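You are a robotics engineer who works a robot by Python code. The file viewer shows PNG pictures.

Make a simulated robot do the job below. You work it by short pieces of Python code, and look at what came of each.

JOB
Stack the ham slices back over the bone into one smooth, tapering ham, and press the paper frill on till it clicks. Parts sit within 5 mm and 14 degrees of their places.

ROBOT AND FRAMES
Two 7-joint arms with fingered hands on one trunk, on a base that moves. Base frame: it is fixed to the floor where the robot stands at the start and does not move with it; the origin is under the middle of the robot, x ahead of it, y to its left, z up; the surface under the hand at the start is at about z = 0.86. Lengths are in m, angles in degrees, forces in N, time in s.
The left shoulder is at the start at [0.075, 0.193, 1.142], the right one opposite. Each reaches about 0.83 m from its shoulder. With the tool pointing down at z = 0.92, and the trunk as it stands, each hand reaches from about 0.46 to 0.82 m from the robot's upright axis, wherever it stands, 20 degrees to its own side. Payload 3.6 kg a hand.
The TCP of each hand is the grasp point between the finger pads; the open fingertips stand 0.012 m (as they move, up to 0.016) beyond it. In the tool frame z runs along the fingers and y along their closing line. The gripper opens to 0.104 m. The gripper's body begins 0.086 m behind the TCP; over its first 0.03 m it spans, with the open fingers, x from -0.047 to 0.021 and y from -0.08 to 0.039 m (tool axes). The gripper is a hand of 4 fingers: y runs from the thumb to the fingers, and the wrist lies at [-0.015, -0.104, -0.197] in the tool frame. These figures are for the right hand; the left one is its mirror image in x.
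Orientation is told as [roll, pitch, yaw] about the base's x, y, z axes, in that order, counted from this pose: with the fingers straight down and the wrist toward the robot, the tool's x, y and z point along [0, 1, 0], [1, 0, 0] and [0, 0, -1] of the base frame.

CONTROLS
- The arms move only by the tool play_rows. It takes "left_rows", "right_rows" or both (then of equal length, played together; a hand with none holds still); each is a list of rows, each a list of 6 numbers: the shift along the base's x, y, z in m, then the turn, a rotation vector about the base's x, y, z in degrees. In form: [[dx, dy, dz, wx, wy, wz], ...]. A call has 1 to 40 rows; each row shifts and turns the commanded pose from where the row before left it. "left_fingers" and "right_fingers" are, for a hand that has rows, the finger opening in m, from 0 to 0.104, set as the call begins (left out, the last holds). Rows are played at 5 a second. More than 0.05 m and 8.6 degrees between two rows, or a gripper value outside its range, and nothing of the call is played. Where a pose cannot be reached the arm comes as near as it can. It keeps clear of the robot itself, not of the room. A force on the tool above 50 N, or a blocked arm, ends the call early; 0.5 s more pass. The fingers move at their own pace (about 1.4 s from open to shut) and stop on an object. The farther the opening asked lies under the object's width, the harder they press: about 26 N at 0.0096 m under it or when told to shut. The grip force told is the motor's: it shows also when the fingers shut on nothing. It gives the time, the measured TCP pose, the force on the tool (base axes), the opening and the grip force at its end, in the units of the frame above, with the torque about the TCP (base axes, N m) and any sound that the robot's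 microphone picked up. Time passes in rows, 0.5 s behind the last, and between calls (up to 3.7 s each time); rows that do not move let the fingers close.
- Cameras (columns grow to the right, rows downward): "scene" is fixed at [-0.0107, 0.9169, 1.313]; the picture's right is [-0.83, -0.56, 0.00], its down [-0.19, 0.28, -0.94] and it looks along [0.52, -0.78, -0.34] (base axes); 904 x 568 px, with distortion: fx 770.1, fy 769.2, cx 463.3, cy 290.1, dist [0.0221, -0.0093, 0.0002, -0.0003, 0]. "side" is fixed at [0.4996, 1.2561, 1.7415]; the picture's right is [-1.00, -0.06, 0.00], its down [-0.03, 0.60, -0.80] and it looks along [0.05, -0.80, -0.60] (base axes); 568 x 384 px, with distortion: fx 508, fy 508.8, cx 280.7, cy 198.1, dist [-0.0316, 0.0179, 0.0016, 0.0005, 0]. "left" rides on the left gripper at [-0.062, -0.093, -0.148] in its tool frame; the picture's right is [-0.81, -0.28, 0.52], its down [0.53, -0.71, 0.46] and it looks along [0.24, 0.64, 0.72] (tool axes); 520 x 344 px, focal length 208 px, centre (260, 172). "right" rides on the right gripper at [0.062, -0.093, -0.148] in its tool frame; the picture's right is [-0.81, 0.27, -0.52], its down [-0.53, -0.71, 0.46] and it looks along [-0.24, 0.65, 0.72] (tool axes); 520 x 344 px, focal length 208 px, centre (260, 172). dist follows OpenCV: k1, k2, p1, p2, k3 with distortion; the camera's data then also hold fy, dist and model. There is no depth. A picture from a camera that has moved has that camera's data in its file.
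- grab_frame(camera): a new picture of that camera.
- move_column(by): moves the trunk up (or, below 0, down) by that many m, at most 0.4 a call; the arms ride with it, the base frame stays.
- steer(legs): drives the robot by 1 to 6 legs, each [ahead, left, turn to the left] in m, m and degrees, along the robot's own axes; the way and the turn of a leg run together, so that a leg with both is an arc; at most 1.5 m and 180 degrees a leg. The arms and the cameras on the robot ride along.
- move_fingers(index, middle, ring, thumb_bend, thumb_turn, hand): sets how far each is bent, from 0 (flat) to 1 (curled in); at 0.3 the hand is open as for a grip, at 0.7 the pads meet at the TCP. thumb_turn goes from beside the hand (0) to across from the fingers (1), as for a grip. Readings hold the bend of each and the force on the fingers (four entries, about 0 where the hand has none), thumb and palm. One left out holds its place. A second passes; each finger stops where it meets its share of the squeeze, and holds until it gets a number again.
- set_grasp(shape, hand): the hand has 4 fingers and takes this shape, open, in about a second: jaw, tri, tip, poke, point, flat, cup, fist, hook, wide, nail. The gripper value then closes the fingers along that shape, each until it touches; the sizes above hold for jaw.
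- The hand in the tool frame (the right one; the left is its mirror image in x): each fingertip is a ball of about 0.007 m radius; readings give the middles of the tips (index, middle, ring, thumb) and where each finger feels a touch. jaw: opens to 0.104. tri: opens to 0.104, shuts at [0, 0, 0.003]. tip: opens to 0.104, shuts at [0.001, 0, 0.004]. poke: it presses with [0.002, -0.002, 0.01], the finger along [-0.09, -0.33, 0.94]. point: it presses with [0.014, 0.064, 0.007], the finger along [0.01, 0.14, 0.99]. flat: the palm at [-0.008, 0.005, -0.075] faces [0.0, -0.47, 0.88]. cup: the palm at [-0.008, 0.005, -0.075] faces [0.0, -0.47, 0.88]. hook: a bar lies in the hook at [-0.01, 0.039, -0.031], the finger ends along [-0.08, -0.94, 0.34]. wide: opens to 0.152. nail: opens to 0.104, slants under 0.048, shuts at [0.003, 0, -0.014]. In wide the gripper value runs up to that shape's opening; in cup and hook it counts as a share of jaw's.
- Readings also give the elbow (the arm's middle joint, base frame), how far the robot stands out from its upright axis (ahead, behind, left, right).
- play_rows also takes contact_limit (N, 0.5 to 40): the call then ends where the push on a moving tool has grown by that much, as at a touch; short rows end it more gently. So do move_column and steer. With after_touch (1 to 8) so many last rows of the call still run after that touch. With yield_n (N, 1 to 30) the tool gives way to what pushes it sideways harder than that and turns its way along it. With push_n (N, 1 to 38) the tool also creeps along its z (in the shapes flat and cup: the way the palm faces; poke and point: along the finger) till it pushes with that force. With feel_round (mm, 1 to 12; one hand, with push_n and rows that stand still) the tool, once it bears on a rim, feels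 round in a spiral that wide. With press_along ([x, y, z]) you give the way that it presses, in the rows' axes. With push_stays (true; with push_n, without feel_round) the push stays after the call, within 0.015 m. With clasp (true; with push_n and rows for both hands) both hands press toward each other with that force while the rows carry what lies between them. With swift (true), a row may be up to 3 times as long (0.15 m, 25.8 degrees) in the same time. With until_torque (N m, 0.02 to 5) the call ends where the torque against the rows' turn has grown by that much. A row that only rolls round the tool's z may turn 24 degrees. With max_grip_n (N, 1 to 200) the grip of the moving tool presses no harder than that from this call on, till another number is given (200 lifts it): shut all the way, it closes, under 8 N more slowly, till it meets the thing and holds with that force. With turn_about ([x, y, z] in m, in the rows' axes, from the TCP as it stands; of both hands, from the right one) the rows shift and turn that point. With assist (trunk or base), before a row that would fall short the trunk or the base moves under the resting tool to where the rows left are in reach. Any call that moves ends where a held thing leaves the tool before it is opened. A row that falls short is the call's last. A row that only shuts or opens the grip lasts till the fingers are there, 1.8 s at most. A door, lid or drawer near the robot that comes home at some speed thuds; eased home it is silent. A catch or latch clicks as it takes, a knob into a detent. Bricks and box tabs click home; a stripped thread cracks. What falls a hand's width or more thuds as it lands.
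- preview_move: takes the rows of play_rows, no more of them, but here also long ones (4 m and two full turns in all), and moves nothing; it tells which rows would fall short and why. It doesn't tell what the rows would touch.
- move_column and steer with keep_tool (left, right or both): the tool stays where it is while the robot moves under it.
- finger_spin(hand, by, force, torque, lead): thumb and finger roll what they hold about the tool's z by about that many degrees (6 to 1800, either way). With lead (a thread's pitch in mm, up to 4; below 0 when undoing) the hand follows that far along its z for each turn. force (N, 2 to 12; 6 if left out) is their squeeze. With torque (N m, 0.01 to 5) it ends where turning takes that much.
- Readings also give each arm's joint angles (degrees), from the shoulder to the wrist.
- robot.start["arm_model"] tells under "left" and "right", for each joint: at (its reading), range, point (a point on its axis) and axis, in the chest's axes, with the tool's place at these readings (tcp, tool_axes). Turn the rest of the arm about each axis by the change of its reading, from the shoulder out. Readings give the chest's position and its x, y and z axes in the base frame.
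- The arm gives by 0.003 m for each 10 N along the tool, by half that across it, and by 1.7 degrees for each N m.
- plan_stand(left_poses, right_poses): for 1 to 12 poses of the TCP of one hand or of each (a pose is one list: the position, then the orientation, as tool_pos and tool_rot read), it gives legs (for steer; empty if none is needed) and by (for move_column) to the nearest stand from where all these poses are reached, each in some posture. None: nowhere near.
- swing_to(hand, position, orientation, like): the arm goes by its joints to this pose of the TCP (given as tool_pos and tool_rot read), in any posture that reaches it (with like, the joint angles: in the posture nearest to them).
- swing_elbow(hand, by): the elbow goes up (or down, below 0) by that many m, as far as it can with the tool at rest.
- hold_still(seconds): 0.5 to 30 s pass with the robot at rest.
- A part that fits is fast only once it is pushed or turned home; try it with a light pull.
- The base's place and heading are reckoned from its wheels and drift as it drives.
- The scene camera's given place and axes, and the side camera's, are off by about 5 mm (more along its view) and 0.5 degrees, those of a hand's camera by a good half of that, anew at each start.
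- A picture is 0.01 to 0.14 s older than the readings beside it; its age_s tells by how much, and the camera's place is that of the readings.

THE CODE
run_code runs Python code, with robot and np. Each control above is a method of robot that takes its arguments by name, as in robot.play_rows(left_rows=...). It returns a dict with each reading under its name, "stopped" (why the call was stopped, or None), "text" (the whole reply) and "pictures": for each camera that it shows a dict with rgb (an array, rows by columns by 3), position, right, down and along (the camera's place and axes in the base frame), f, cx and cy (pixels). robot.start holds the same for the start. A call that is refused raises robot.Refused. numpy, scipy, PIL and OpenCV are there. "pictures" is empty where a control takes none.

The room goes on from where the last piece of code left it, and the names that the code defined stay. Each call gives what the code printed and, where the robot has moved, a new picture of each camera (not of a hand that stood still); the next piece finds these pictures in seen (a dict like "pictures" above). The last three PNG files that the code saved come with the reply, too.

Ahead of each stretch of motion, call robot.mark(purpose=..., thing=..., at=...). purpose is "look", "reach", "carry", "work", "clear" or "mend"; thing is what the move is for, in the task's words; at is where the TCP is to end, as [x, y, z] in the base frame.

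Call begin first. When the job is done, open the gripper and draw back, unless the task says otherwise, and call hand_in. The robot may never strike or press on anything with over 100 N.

Request:
begin()

```text
The code runs in /workdir/runs/start0.
time: 0.0
left_tool_pos: [0.3767, 0.4444, 1.19]
left_tool_rot: [-0.1, 0.0, 0.0]
left_contact_force: [-0.6, -0.8, 0.2]
left_ft_torque: [-0.01, 0.0, 0.01]
left_gripper_width: 0.1038
left_grasp_force: 0.0
left_shape: jaw
left_bend: [0.3, 0.3, 0.3, 0.3, 0.97]
left_finger forces: [0.0, 0.0, 0.0, 0.0, 0.0, 0.0]
left_fingertips: [[-0.0059, 0.0576, 0.0034], [0.0114, 0.0593, 0.0042], [0.0283, 0.0595, 0.0001], [0.0, -0.0584, 0.0023]]
left_joint angles: [28.6, 90.0, 52.9, 104.8, 93.8, -103.9, 15.3]
left_elbow: [0.0932, 0.5055, 1.165]
right_tool_pos: [0.3529, 0.0298, 1.1446]
right_tool_rot: [0.0, 0.0, -0.1]
right_contact_force: [0.1, -0.6, -0.1]
right_ft_torque: [0.02, 0.0, -0.03]
right_gripper_width: 0.1037
right_grasp_force: 0.2
right_shape: jaw
right_bend: [0.3, 0.3, 0.3, 0.3, 0.97]
right_finger forces: [0.0, 0.0, 0.0, 0.0, 0.0, 0.0]
right_fingertips: [[0.0061, 0.0576, 0.0029], [-0.0109, 0.0586, 0.0041], [-0.0281, 0.059, -0.0003], [-0.0001, -0.0588, 0.0025]]
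right_joint angles: [142.4, 14.6, -65.2, 123.4, -90.9, 115.2, -74.5]
right_elbow: [0.3576, -0.2442, 1.2719]
trunk travel left (down, up): [-0.375, 0.161]
robot x, y, heading: [-0.0063, 0.0034, -0.2]
stands out: [0.452, 0.266, 0.567, 0.317]
chest position: [0.0579, -0.0004, 1.1515]
chest axes: [[0.8653, 0.0, -0.5013], [0.0, 1.0, 0.0], [0.5013, 0.0, 0.8653]]
at 0 s; pictures: scene, right, left, side
```

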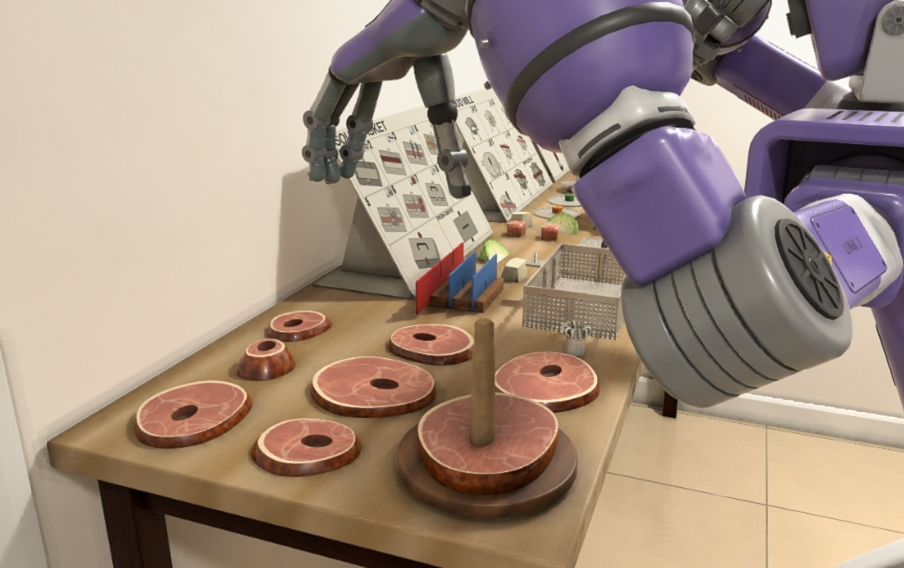

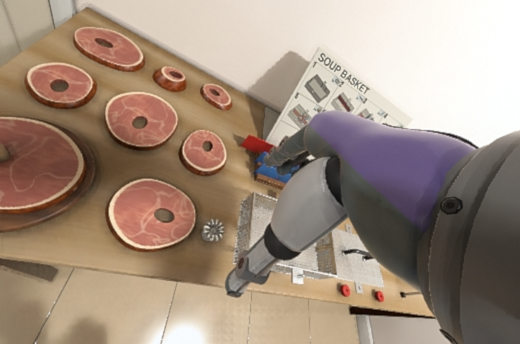

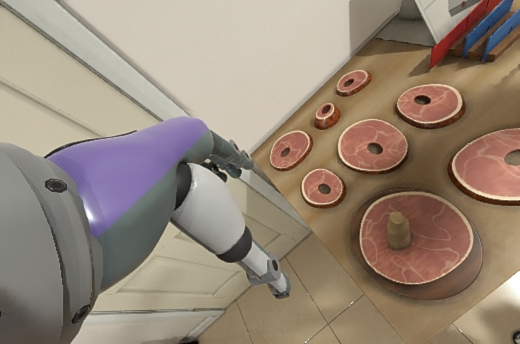

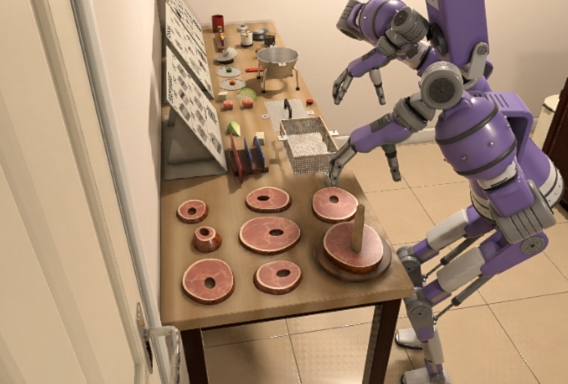

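```python
import cv2, os, pickle
from PIL import Image
print(robot.start.keys())
P0=robot.start['pictures']
for k,v in P0.items():
    print(k,{a:(b if a!='rgb' else b.shape) for a,b in v.items()})
def crop(p,box,s,name):
    im=Image.fromarray(p['rgb'] if isinstance(p,dict) else p).crop(box)
    im=im.resize((int(im.width*s),int(im.height*s)),Image.BICUBIC); im.save(name)
crop(P0['scene'],(110,290,630,530),3,'a.png')
crop(P0['side'],(160,170,410,320),6,'b.png')
crop(P0['right'],(0,10,270,270),5,'c.png')
print(robot.start['arm_model'])
print(os.getcwd())
```

```text
dict_keys(['stopped', 'text', 'time', 'left_tool_pos', 'left_tool_rot', 'left_contact_force', 'left_ft_torque', 'left_gripper_width', 'left_grasp_force', 'left_shape', 'left_bend', 'left_finger forces', 'left_fingertips', 'left_joint angles', 'left_elbow', 'right_tool_pos', 'right_tool_rot', 'right_contact_force', 'right_ft_torque', 'right_gripper_width', 'right_grasp_force', 'right_shape', 'right_bend', 'right_finger forces', 'right_fingertips', 'right_joint angles', 'right_elbow', 'trunk travel left (down, up)', 'robot x, y, heading', 'stands out', 'chest position', 'chest axes', 'pictures', 'arm_model'])
scene {'position': array([-0.0107,  0.9169,  1.313 ]), 'right': array([-0.8316, -0.5553,  0.    ]), 'down': array([-0.1901,  0.2847, -0.9396]), 'along': array([ 0.5218, -0.7814, -0.3423]), 'f': 770.1, 'cx': 463.3, 'cy': 290.1, 'fy': 769.2, 'dist': array([ 0.0221, -0.0093,  0.0002, -0.0003,  0.    ]), 'model': 'radial', 'age_s': 0.067, 'rgb': (568, 904, 3)}
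right {'position': array([0.262 , 0.0911, 1.2928]), 'right': array([ 0.2746, -0.81  ,  0.5181]), 'down': array([-0.7123, -0.5333, -0.4564]), 'along': array([ 0.646 , -0.2437, -0.7234]), 'f': 208.3, 'cx': 260.0, 'cy': 172.0, 'age_s': 0.017, 'rgb': (344, 520, 3)}
left {'position': array([0.2836, 0.3826, 1.3396]), 'right': array([-0.2758, -0.8105, -0.5167]), 'down': array([-0.7122,  0.5334, -0.4564]), 'along': array([ 0.6455,  0.2422, -0.7244]), 'f': 208.3, 'cx': 260.0, 'cy': 172.0, 'age_s': 0.019, 'rgb': (344, 520, 3)}
side {'position': array([0.4996, 1.2561, 1.7415]), 'right': array([-0.9984, -0.0571,  0.    ]), 'down': array([-0.0342,  0.5981, -0.8007]), 'along': array([ 0.0458, -0.7994, -0.5991]), 'f': 508.0, 'cx': 280.7, 'cy': 198.1, 'fy': 508.8, 'dist': array([-0.0316,  0.0179,  0.0016,  0.0005,  0.    ]), 'model': 'radial', 'age_s': 0.059, 'rgb': (384, 568, 3)}
{'left': {'at': [28.57, 90.03, 52.95, 104.83, 93.8, -103.94, 15.3], 'range': [[-66.0, 170.0], [-23.0, 147.0], [-147.0, 147.0], [2.0, 144.0], [-164.0, 164.0], [-115.0, 115.0], [-172.0, 172.0]], 'point': [[0.02, 0.1246, 0.0], [0.02, 0.1926, 0.0], [0.02, 0.2862, 0.0], [0.0242, 0.5046, 0.029], [0.0385, 0.5092, 0.1245], [0.0664, 0.4589, 0.3117], [0.1171, 0.4589, 0.2903]], 'axis': [[0.0, -1.0, 0.0], [0.8783, 0.0, 0.4782], [0.0003, -1.0, -0.0005], [0.9891, 0.0003, -0.1475], [-0.1427, 0.2564, -0.956], [-0.1029, -0.9645, -0.2433], [-0.9211, 0.0001, 0.3894]], 'slides': [False, False, False, False, False, False, False], 'tcp': [0.2556, 0.4439, 0.1934], 'tool_axes': [[0.0002, 1.0, 0.0003], [0.8653, -0.0003, 0.5012], [0.5012, 0.0001, -0.8653]]}, 'right': {'at': [142.37, 14.61, -65.25, 123.43, -90.94, 115.16, -74.52], 'range': [[-66.0, 170.0], [-23.0, 147.0], [-147.0, 147.0], [2.0, 144.0], [-164.0, 164.0], [-115.0, 115.0],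 [-172.0, 172.0]], 'point': [[0.02, -0.1246, 0.0], [0.02, -0.1926, 0.0], [0.0753, -0.2162, 0.0717], [0.1987, -0.2457, 0.2518], [0.1653, -0.1573, 0.2722], [0.0702, 0.0135, 0.261], [0.1209, 0.0135, 0.2396]], 'axis': [[0.0, -1.0, 0.0], [0.792, 0.0, -0.6105], [0.5908, -0.2523, 0.7664], [-0.7837, -0.4051, 0.4708], [-0.4855, 0.8724, -0.0574], [-0.3746, -0.2669, -0.888], [0.9214, -0.0002, -0.3886]], 'slides': [False, False, False, False, False, False, False], 'tcp': [0.2596, 0.0285, 0.1428], 'tool_axes': [[0.0002, 1.0, -0.0001], [0.8649, -0.0001, 0.502], [0.502, -0.0002, -0.8649]]}}
/workdir/runs/start0
at 0 s; pictures: a.png, b.png, c.png
```

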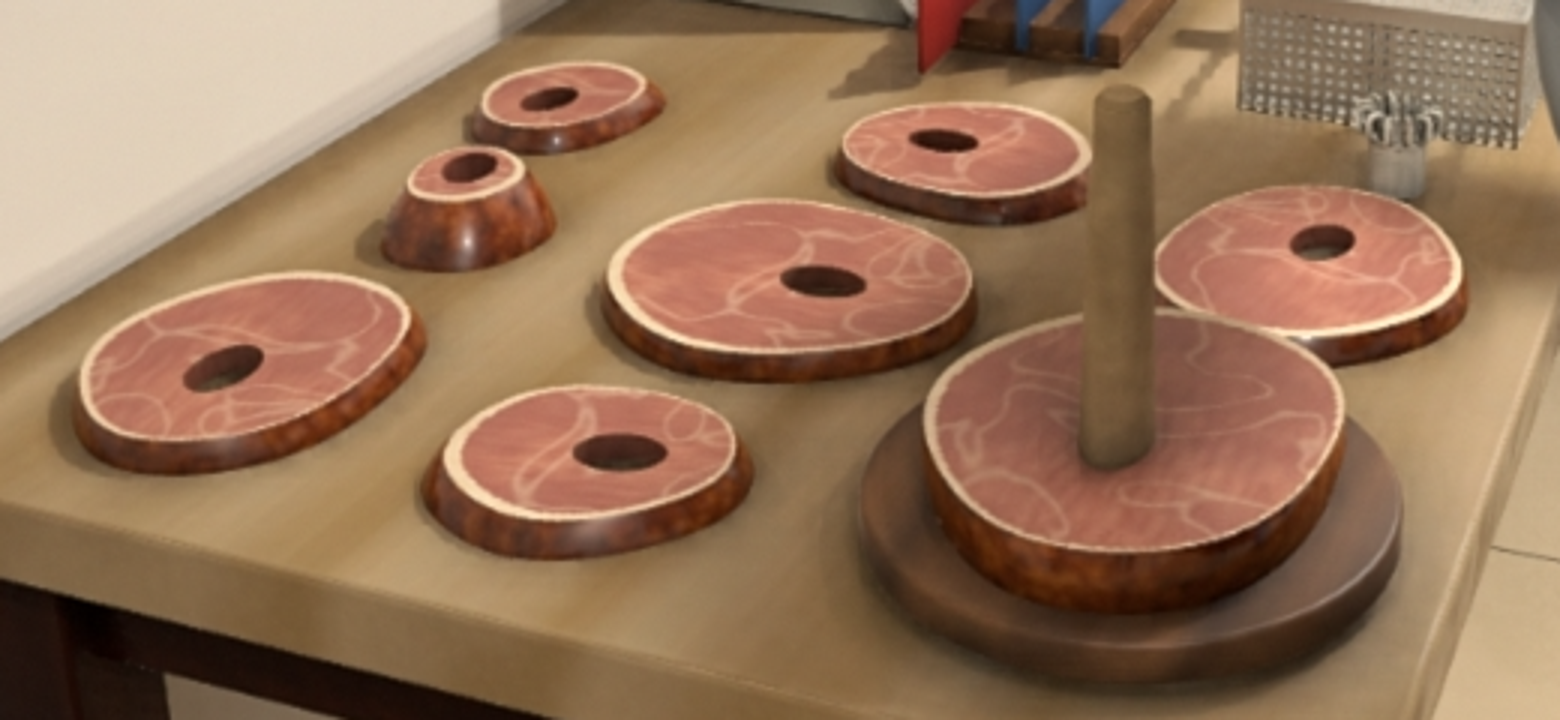

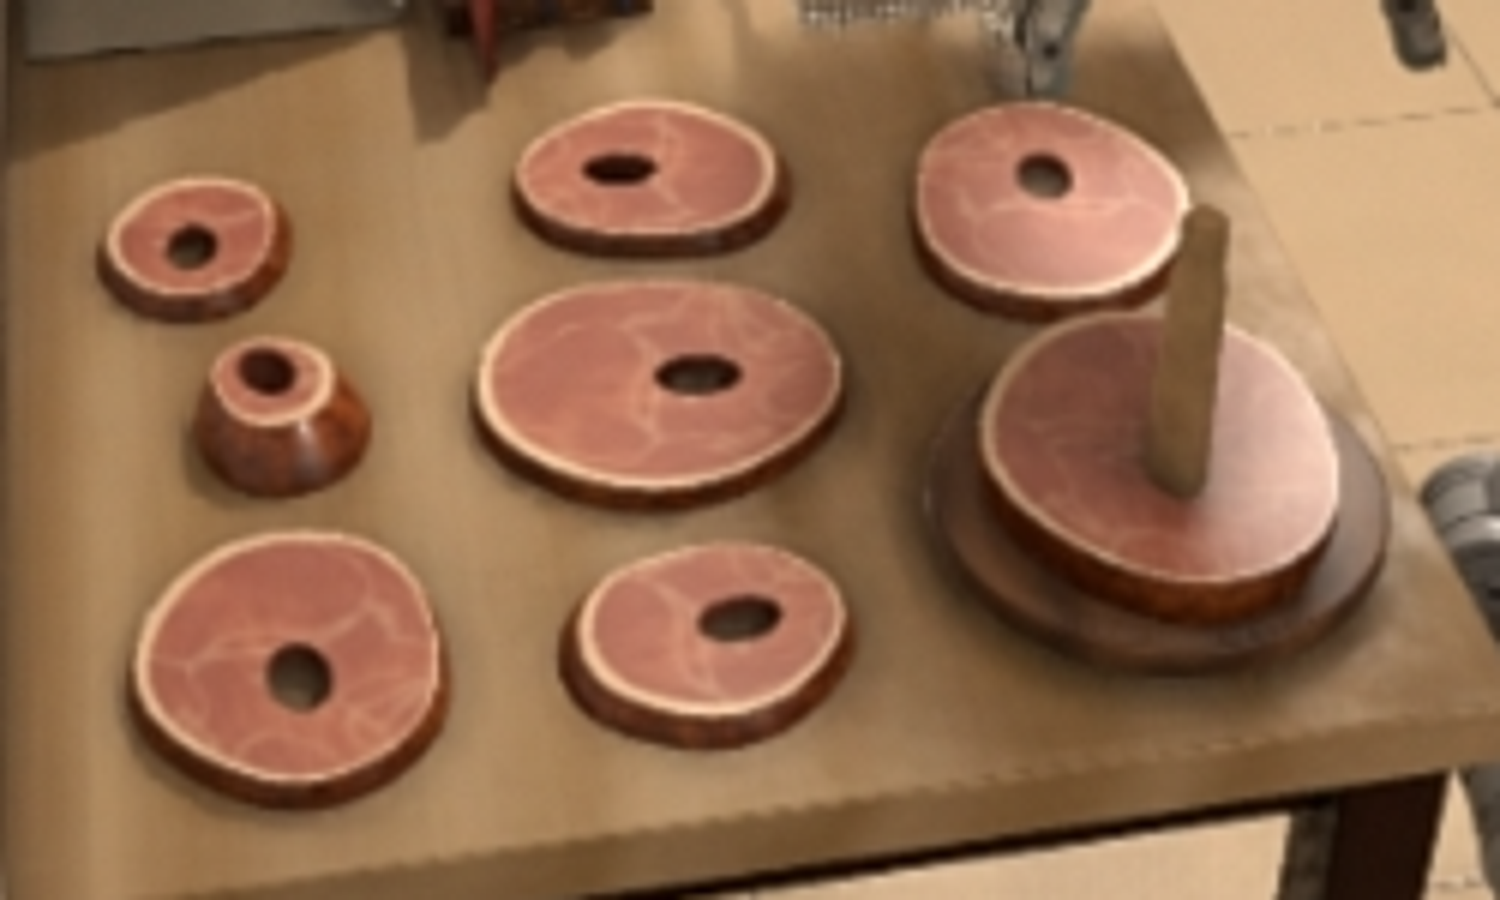

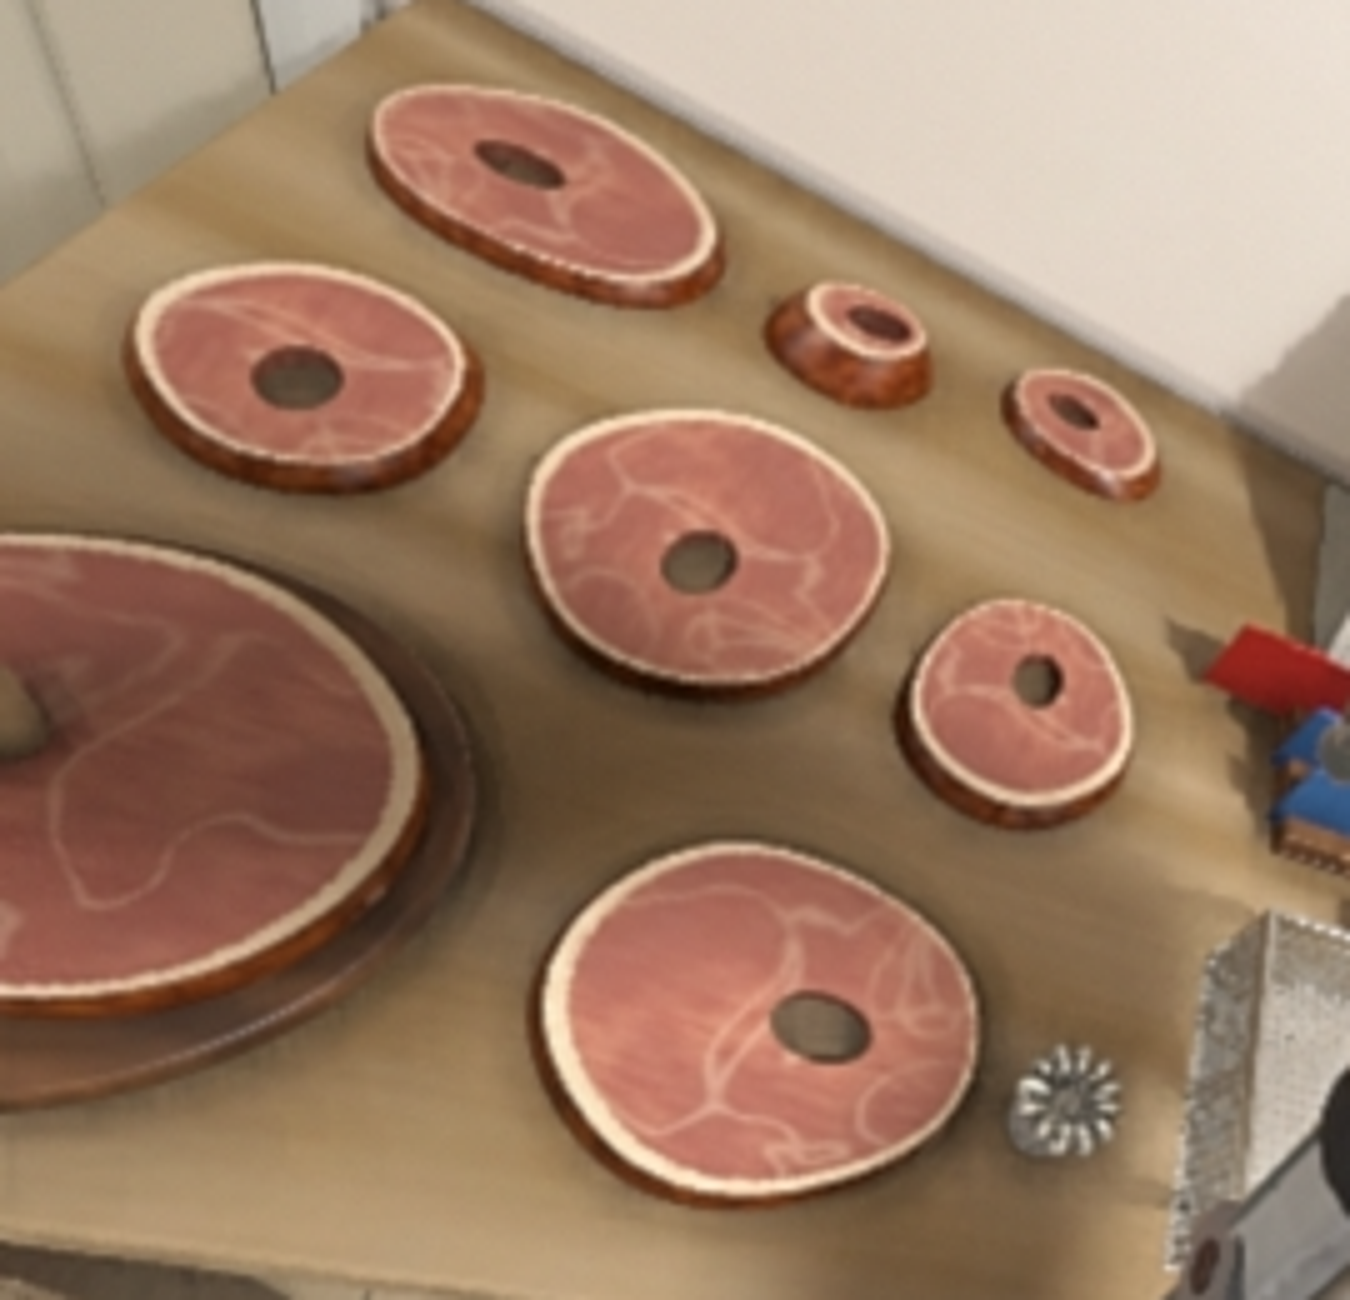

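```python
def grab(cam,n=6):
    ims=[];p=None
    for i in range(n):
        r=robot.grab_frame(camera=cam); p=r['pictures'][cam]; ims.append(p['rgb'].astype(np.float32))
    q=dict(p); q['rgbf']=np.mean(ims,0); q['rgb']=np.clip(q['rgbf']+.5,0,255).astype(np.uint8); q['sd']=float(np.std(ims,0).mean())
    return q
A={c:grab(c,8) for c in ['scene','side','left','right']}
for c in A: print(c,A[c]['sd'],A[c]['position'],A[c]['along'])
from scipy.spatial.transform import Rotation as Rot
def camR(p):
    M=np.array([p['right'],p['down'],p['along']],float)
    U,S,Vt=np.linalg.svd(M); return U@Vt
def proj(p,X):
    X=np.asarray(X,float); sh=X.shape[:-1]; X=X.reshape(-1,3)
    Y=(X-p['position'])@camR(p).T
    x=Y[:,0]/Y[:,2]; y=Y[:,1]/Y[:,2]
    if 'dist' in p and p['dist'] is not None:
        k1,k2,p1,p2,k3=p['dist']; r2=x*x+y*y; g=1+k1*r2+k2*r2**2+k3*r2**3
        x,y=x*g+2*p1*x*y+p2*(r2+2*x*x), y*g+p1*(r2+2*y*y)+2*p2*x*y
    return np.stack([p['f']*x+p['cx'],p.get('fy',p['f'])*y+p['cy']],-1).reshape(sh+(2,))
def ray(p,uv):
    uv=np.asarray(uv,float).reshape(-1,2)
    K=np.array([[p['f'],0,p['cx']],[0,p.get('fy',p['f']),p['cy']],[0,0,1]])
    d=np.array(p['dist'],float) if 'dist' in p else np.zeros(5)
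    n=cv2.undistortPoints(uv.reshape(-1,1,2),K,d).reshape(-1,2)
    D=np.c_[n,np.ones(len(n))]@camR(p)
    return D/np.linalg.norm(D,axis=1,keepdims=True)
def onz(p,uv,z):
    D=ray(p,uv); t=(z-p['position'][2])/D[:,2]; return p['position']+D*t[:,None]
def tri(obs):
    Am=np.zeros((3,3));b=np.zeros(3)
    for p,uv in obs:
        d=ray(p,uv)[0]; M=np.eye(3)-np.outer(d,d); Am+=M; b+=M@p['position']
    X=np.linalg.solve(Am,b)
    return X,[np.round(proj(p,X)-uv,1) for p,uv in obs]
def topdown(p,z,x0=0.2,x1=0.8,y0=0.0,y1=0.6,res=0.0005,grid=True):
    # up = +x, left = +y
    xs=np.arange(x1,x0,-res); ys=np.arange(y1,y0,-res)
    Xg,Yg=np.meshgrid(xs,ys,indexing='ij')
    uv=proj(p,np.stack([Xg,Yg,np.full_like(Xg,z)],-1)).astype(np.float32)
    im=cv2.remap(p['rgb'],uv[...,0],uv[...,1],cv2.INTER_CUBIC)
    if grid:
        im=im.copy()
        for x in np.arange(np.ceil(x0/0.05)*0.05,x1,0.05):
            r=int(round((x1-x)/res)); cv2.line(im,(0,r),(12,r),(0,255,255),1); cv2.putText(im,'%.2f'%x,(14,r+4),0,0.4,(0,255,255),1)
        for y in np.arange(np.ceil(y0/0.05)*0.05,y1,0.05):
            c=int(round((y1-y)/res)); cv2.line(im,(c,0),(c,12),(0,255,255),1); cv2.putText(im,'%.2f'%y,(c-14,24),0,0.4,(0,255,255),1)
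    return im
# hole centres
H={'A':dict(scene=(383.7,383.5),side=(276,232),right=(139.5,122)),
   'B':dict(scene=(550.5,370.5),side=(333.7,199),right=(163.7,215)),
   'C':dict(scene=(184,412.5),side=(209.5,282.5),right=(103.7,42.5)),
   'D':dict(scene=(316.5,440.5),side=(283,272.7),right=(59,85)),
   'E':dict(scene=(424,336.5),side=(262.8,197.7),right=(207,145.8)),
   'F':dict(scene=(293,322.3),side=(191.5,210.7),right=(214,91.7)),
   'G':dict(scene=(266.3,345.5),side=(204.2,231.5),right=(175,74.2))}
for k,v in H.items():
    print(k,*tri([(A[c],np.array(uv)) for c,uv in v.items()]))
crop(A['left'],(250,50,520,320),5,'a.png')
Image.fromarray(topdown(A['scene'],0.875)).save('b.png')
Image.fromarray(topdown(A['right'],0.875)).save('c.png')
```

```text
scene 0.6908323764801025 [-0.0107  0.9169  1.313 ] [ 0.5218 -0.7814 -0.3423]
side 0.6905645132064819 [0.4996 1.2561 1.7415] [ 0.0458 -0.7994 -0.5991]
left 4.461311340332031 [0.2836 0.3826 1.3396] [ 0.6455  0.2422 -0.7244]
right 6.806526184082031 [0.262  0.0911 1.2928] [ 0.646  -0.2437 -0.7234]
A [0.56373756 0.24890558 0.87262083] [array([-5. , -2.8]), array([2.2, 1. ]), array([1.7, 1.4])]
B [0.40906773 0.09506642 0.87050699] [array([-5.6, -2.9]), array([2.1, 1.2]), array([1.6, 1.8])]
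C [0.70733203 0.43767223 0.87395148] [array([-5.2, -2.6]), array([2.3, 0.7]), array([1.8, 1.6])]
D [0.53746079 0.39547716 0.8726591 ] [array([-5.2, -3.3]), array([2.5, 0.9]), array([2.5, 1.8])]
E [0.6108537  0.10203059 0.87264583] [array([-5.3, -2.4]), array([2.1, 1. ]), array([1.3, 1.5])]
F [0.8012842  0.17476395 0.87577329] [array([-5.7, -2. ]), array([2.2, 0.6]), array([1.1, 1.4])]
G [0.74693308 0.27501375 0.88886021] [array([-5.6, -2.3]), array([2.3, 0.7]), array([1.4, 1.5])]
at 0 s; pictures: a.png, b.png, c.png
```

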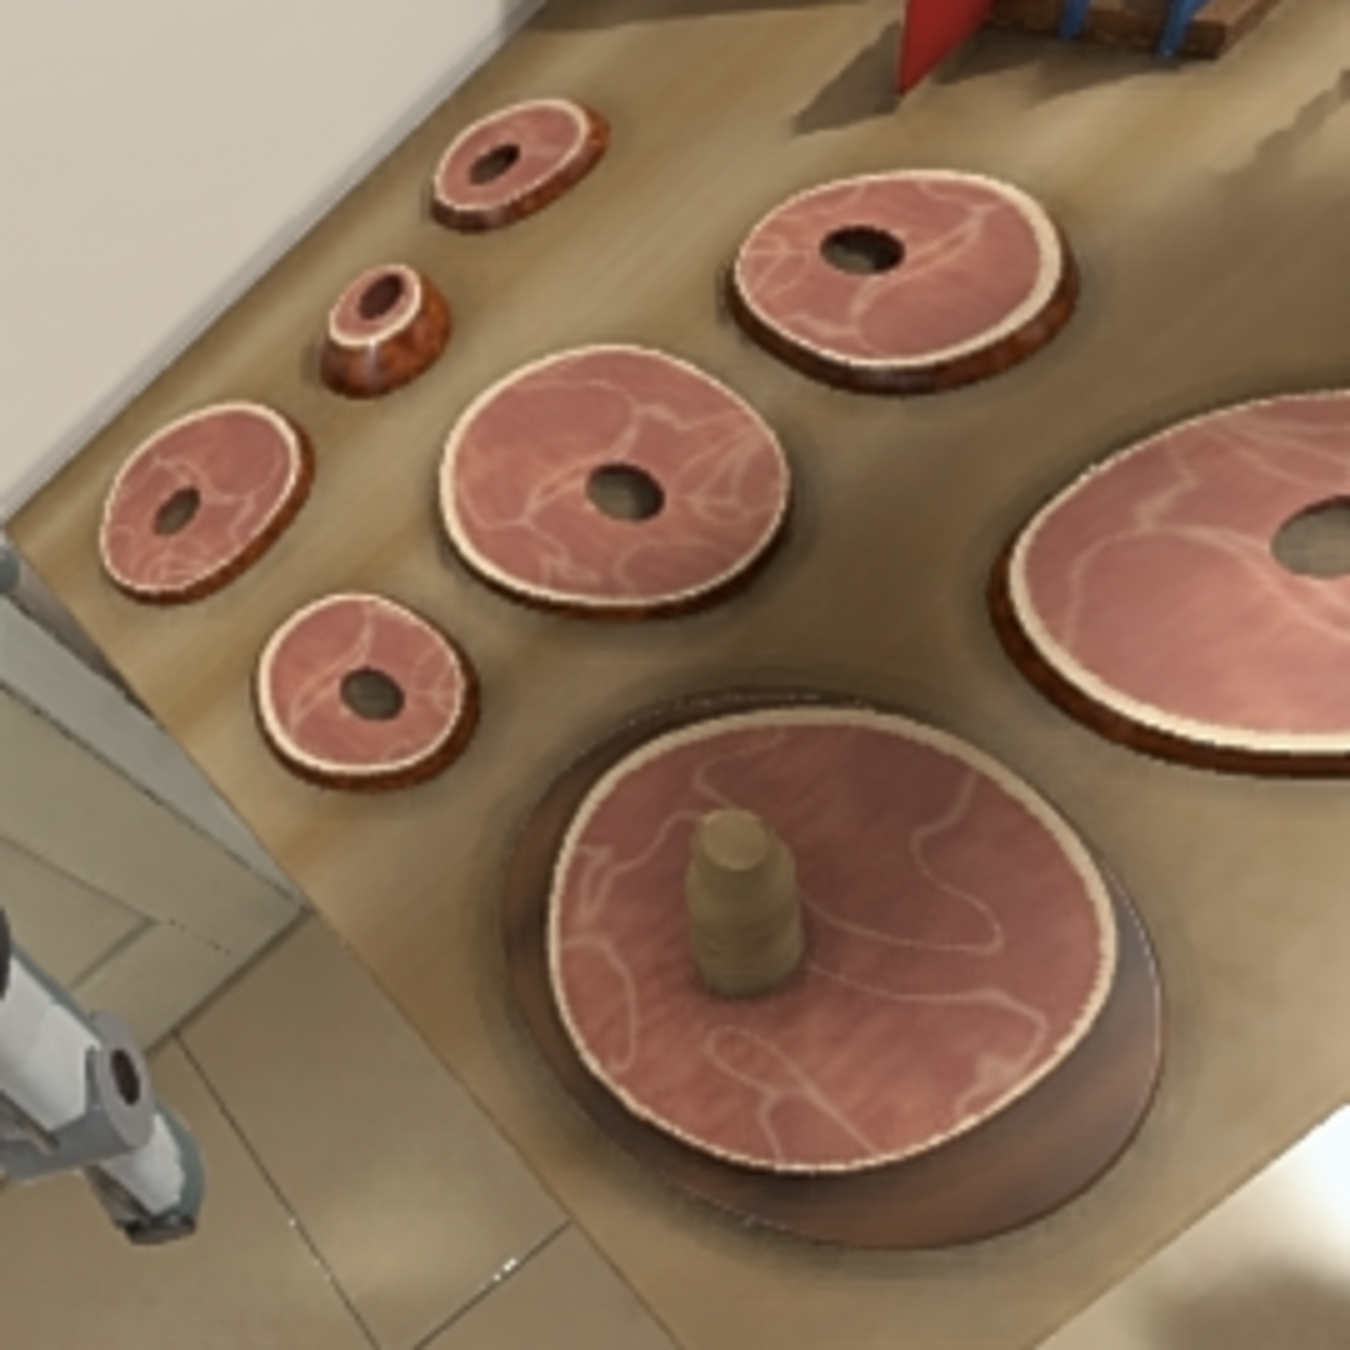

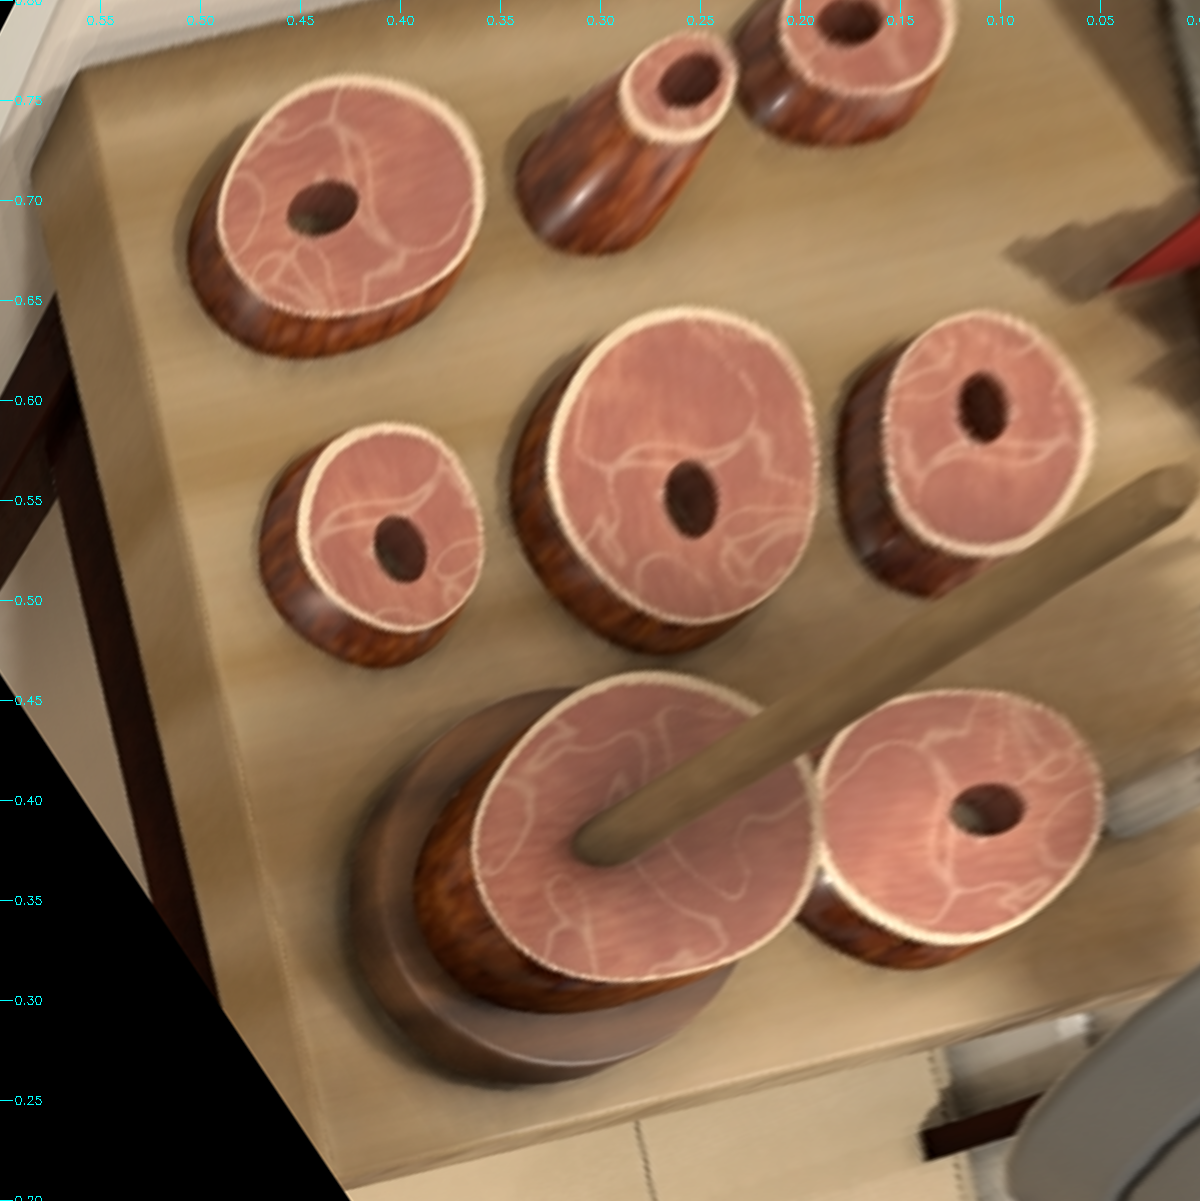

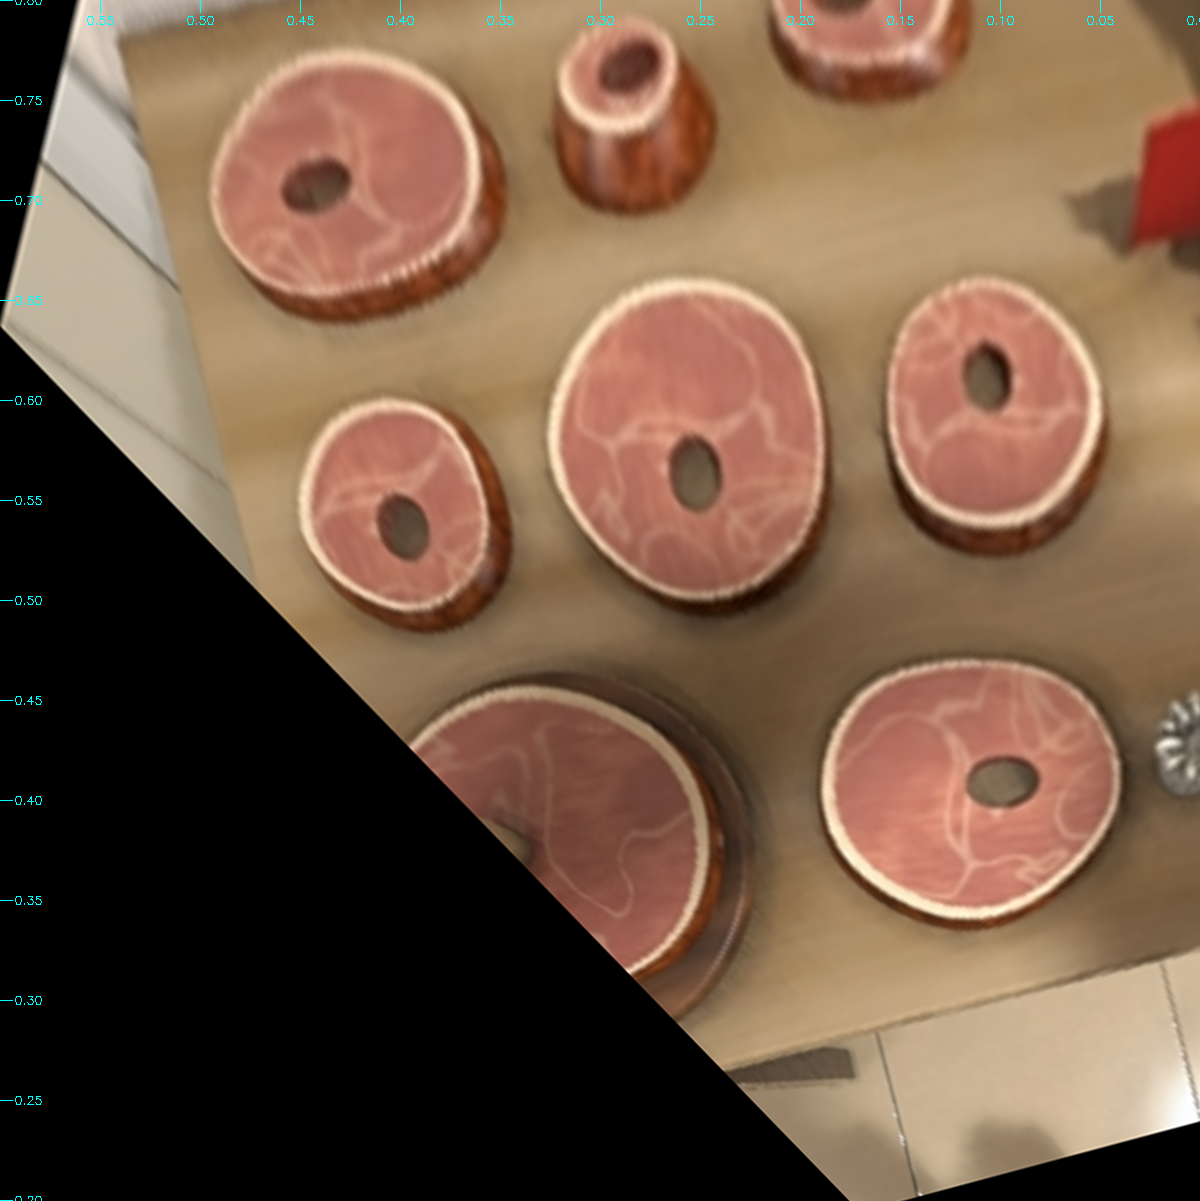

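```python
crop(A['scene'],(280,0,560,220),5,'a.png')
crop(A['side'],(310,0,470,200),6,'b.png')
crop(A['scene'],(380,290,640,530),5,'c.png')
```

```text
at 0 s; pictures: a.png, b.png, c.png
```

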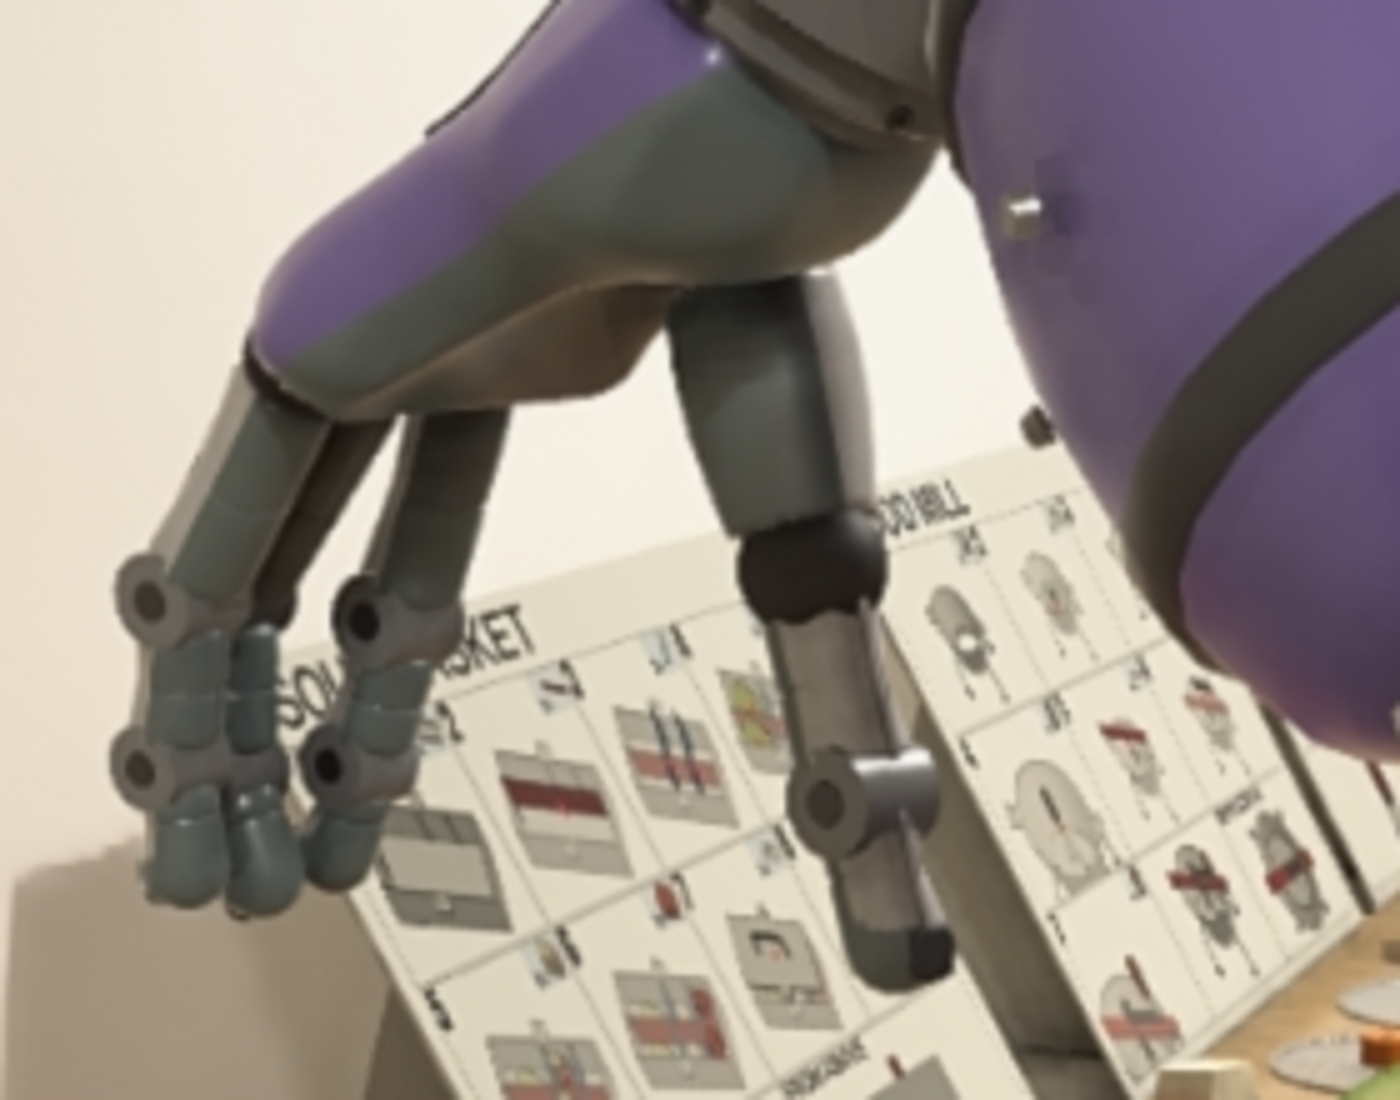

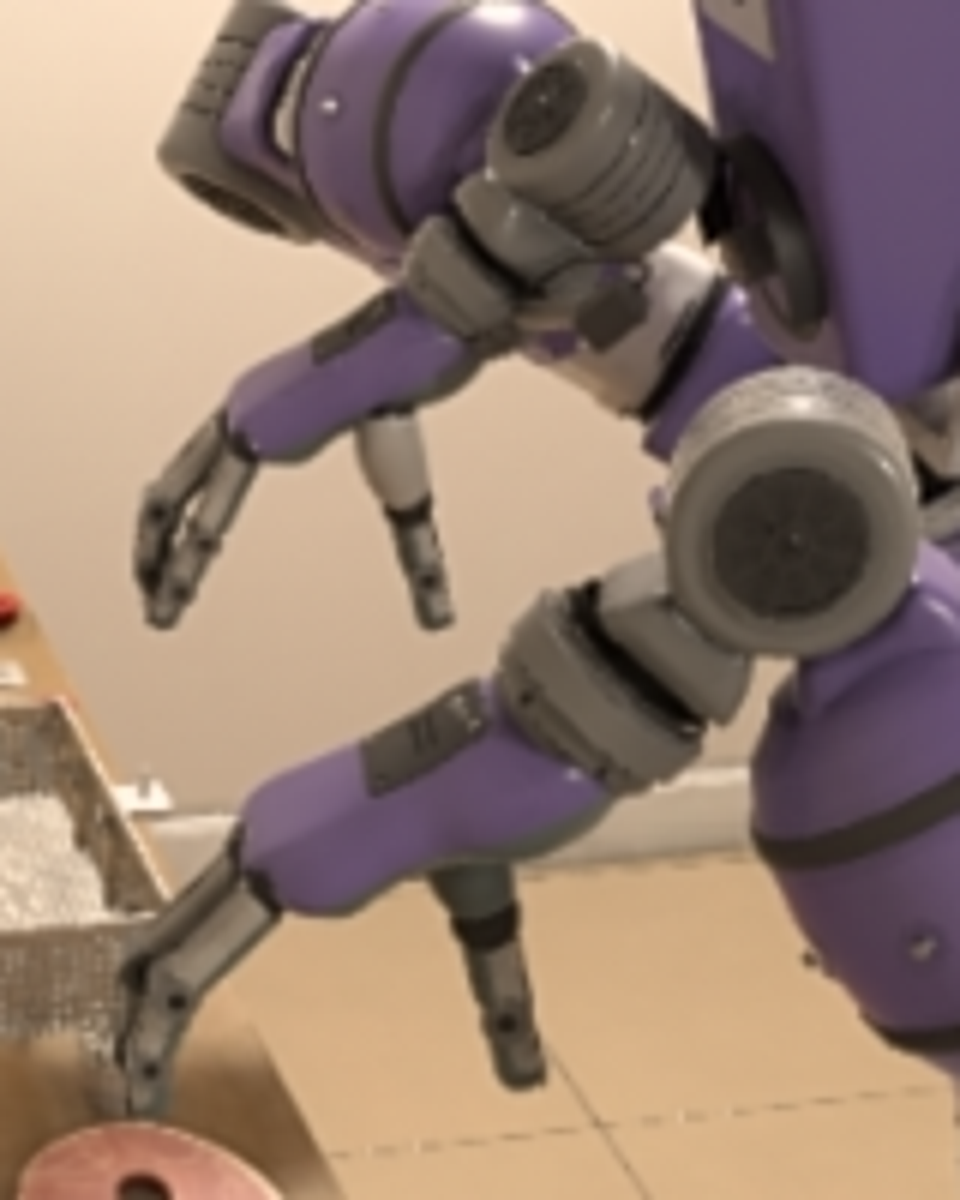

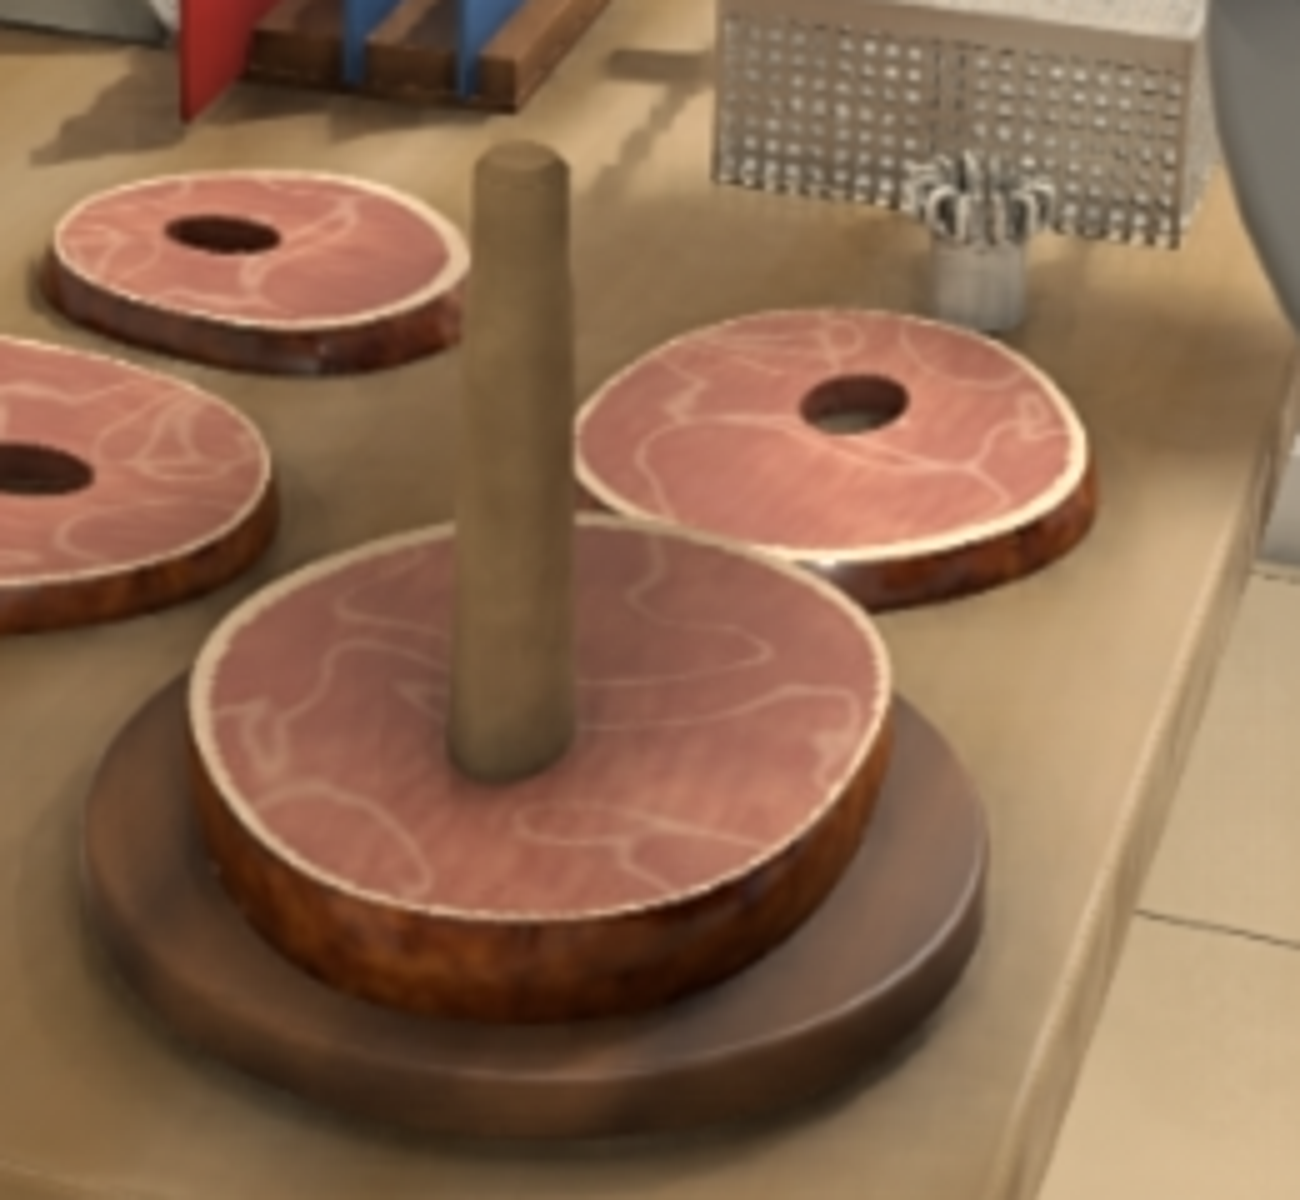

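```python
from scipy.optimize import least_squares
from scipy.ndimage import map_coordinates, gaussian_filter, gaussian_filter1d
def adj(p,d):
    q=dict(p); R=Rot.from_rotvec(np.radians(d[3:6])).as_matrix()
    q['position']=np.asarray(p['position'])+d[:3]*1e-3
    M=camR(p)@R.T
    q['right'],q['down'],q['along']=M
    return q
HL={'A':(374.5,148),'C':(285,151.6),'D':(324,188),'E':(422,99.6),'F':(348.6,82),'G':(326,108.5)}
for k,v in HL.items(): H[k]['left']=v
H['top']=dict(scene=(484,322.6),side=(360.8,205.5),left=(396.3,217.4))
H['frill']=dict(scene=(576,326),right=(213.6,229.6))
cams=['scene','side','left','right']
sig={'scene':[5,5,5,.5,.5,.5],'side':[5,5,5,.5,.5,.5],'left':[2.7,2.7,2.7,.27,.27,.27],'right':[2.7,2.7,2.7,.27,.27,.27]}
names=list(H)
X0=np.array([tri([(A[c],np.array(uv)) for c,uv in H[k].items()])[0] for k in names])
def res(x):
    r=[]; C={c:adj(A[c],x[6*i:6*i+6]) for i,c in enumerate(cams)}
    for i,c in enumerate(cams): r+=list(x[6*i:6*i+6]/sig[c])
    X=x[24:].reshape(-1,3)
    for j,k in enumerate(names):
        for c,uv in H[k].items(): r+=list((proj(C[c],X[j])-uv)/(0.4 if k!='frill' else 2))
    return np.array(r)
s=least_squares(res,np.r_[np.zeros(24),X0.ravel()],x_scale=np.r_[np.ones(24),np.full(X0.size,1e-3)])
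np.set_printoptions(suppress=True,precision=4,linewidth=160)
print(s.x[:24].reshape(4,6)); Xh=dict(zip(names,s.x[24:].reshape(-1,3))); print(Xh); print(np.abs(s.fun).max(),s.cost)
D0={c:s.x[6*i:6*i+6] for i,c in enumerate(cams)}
C0={c:adj(A[c],D0[c]) for c in cams}
Image.fromarray(topdown(C0['left'],Xh['A'][2],0.26,0.86,-0.03,0.57)).save('a.png')
Image.fromarray(topdown(C0['side'],Xh['A'][2],0.26,0.86,-0.03,0.57)).save('b.png')
```

```text
[[ 6.2962  2.7608  2.9731  0.0085 -0.0229  0.1846]
 [-2.4727  2.1337 -2.2125  0.0689 -0.2449 -0.3484]
 [-1.3373 -1.5424  0.1604 -0.0782  0.0265  0.3667]
 [ 0.2224  0.1152 -0.3822  0.0927  0.0451 -0.2507]]
{'A': array([0.5647, 0.2528, 0.8734]), 'B': array([0.4098, 0.0995, 0.8717]), 'C': array([0.7088, 0.441 , 0.8749]), 'D': array([0.5388, 0.3994, 0.8735]), 'E': array([0.611 , 0.106 , 0.8738]), 'F': array([0.8014, 0.1776, 0.8768]), 'G': array([0.7478, 0.2777, 0.8897]), 'top': array([0.3646, 0.3353, 1.0309]), 'frill': array([0.42  , 0.0057, 0.8998])}
1.3582904889486622 5.692395691149931
at 0 s; pictures: a.png, b.png
```

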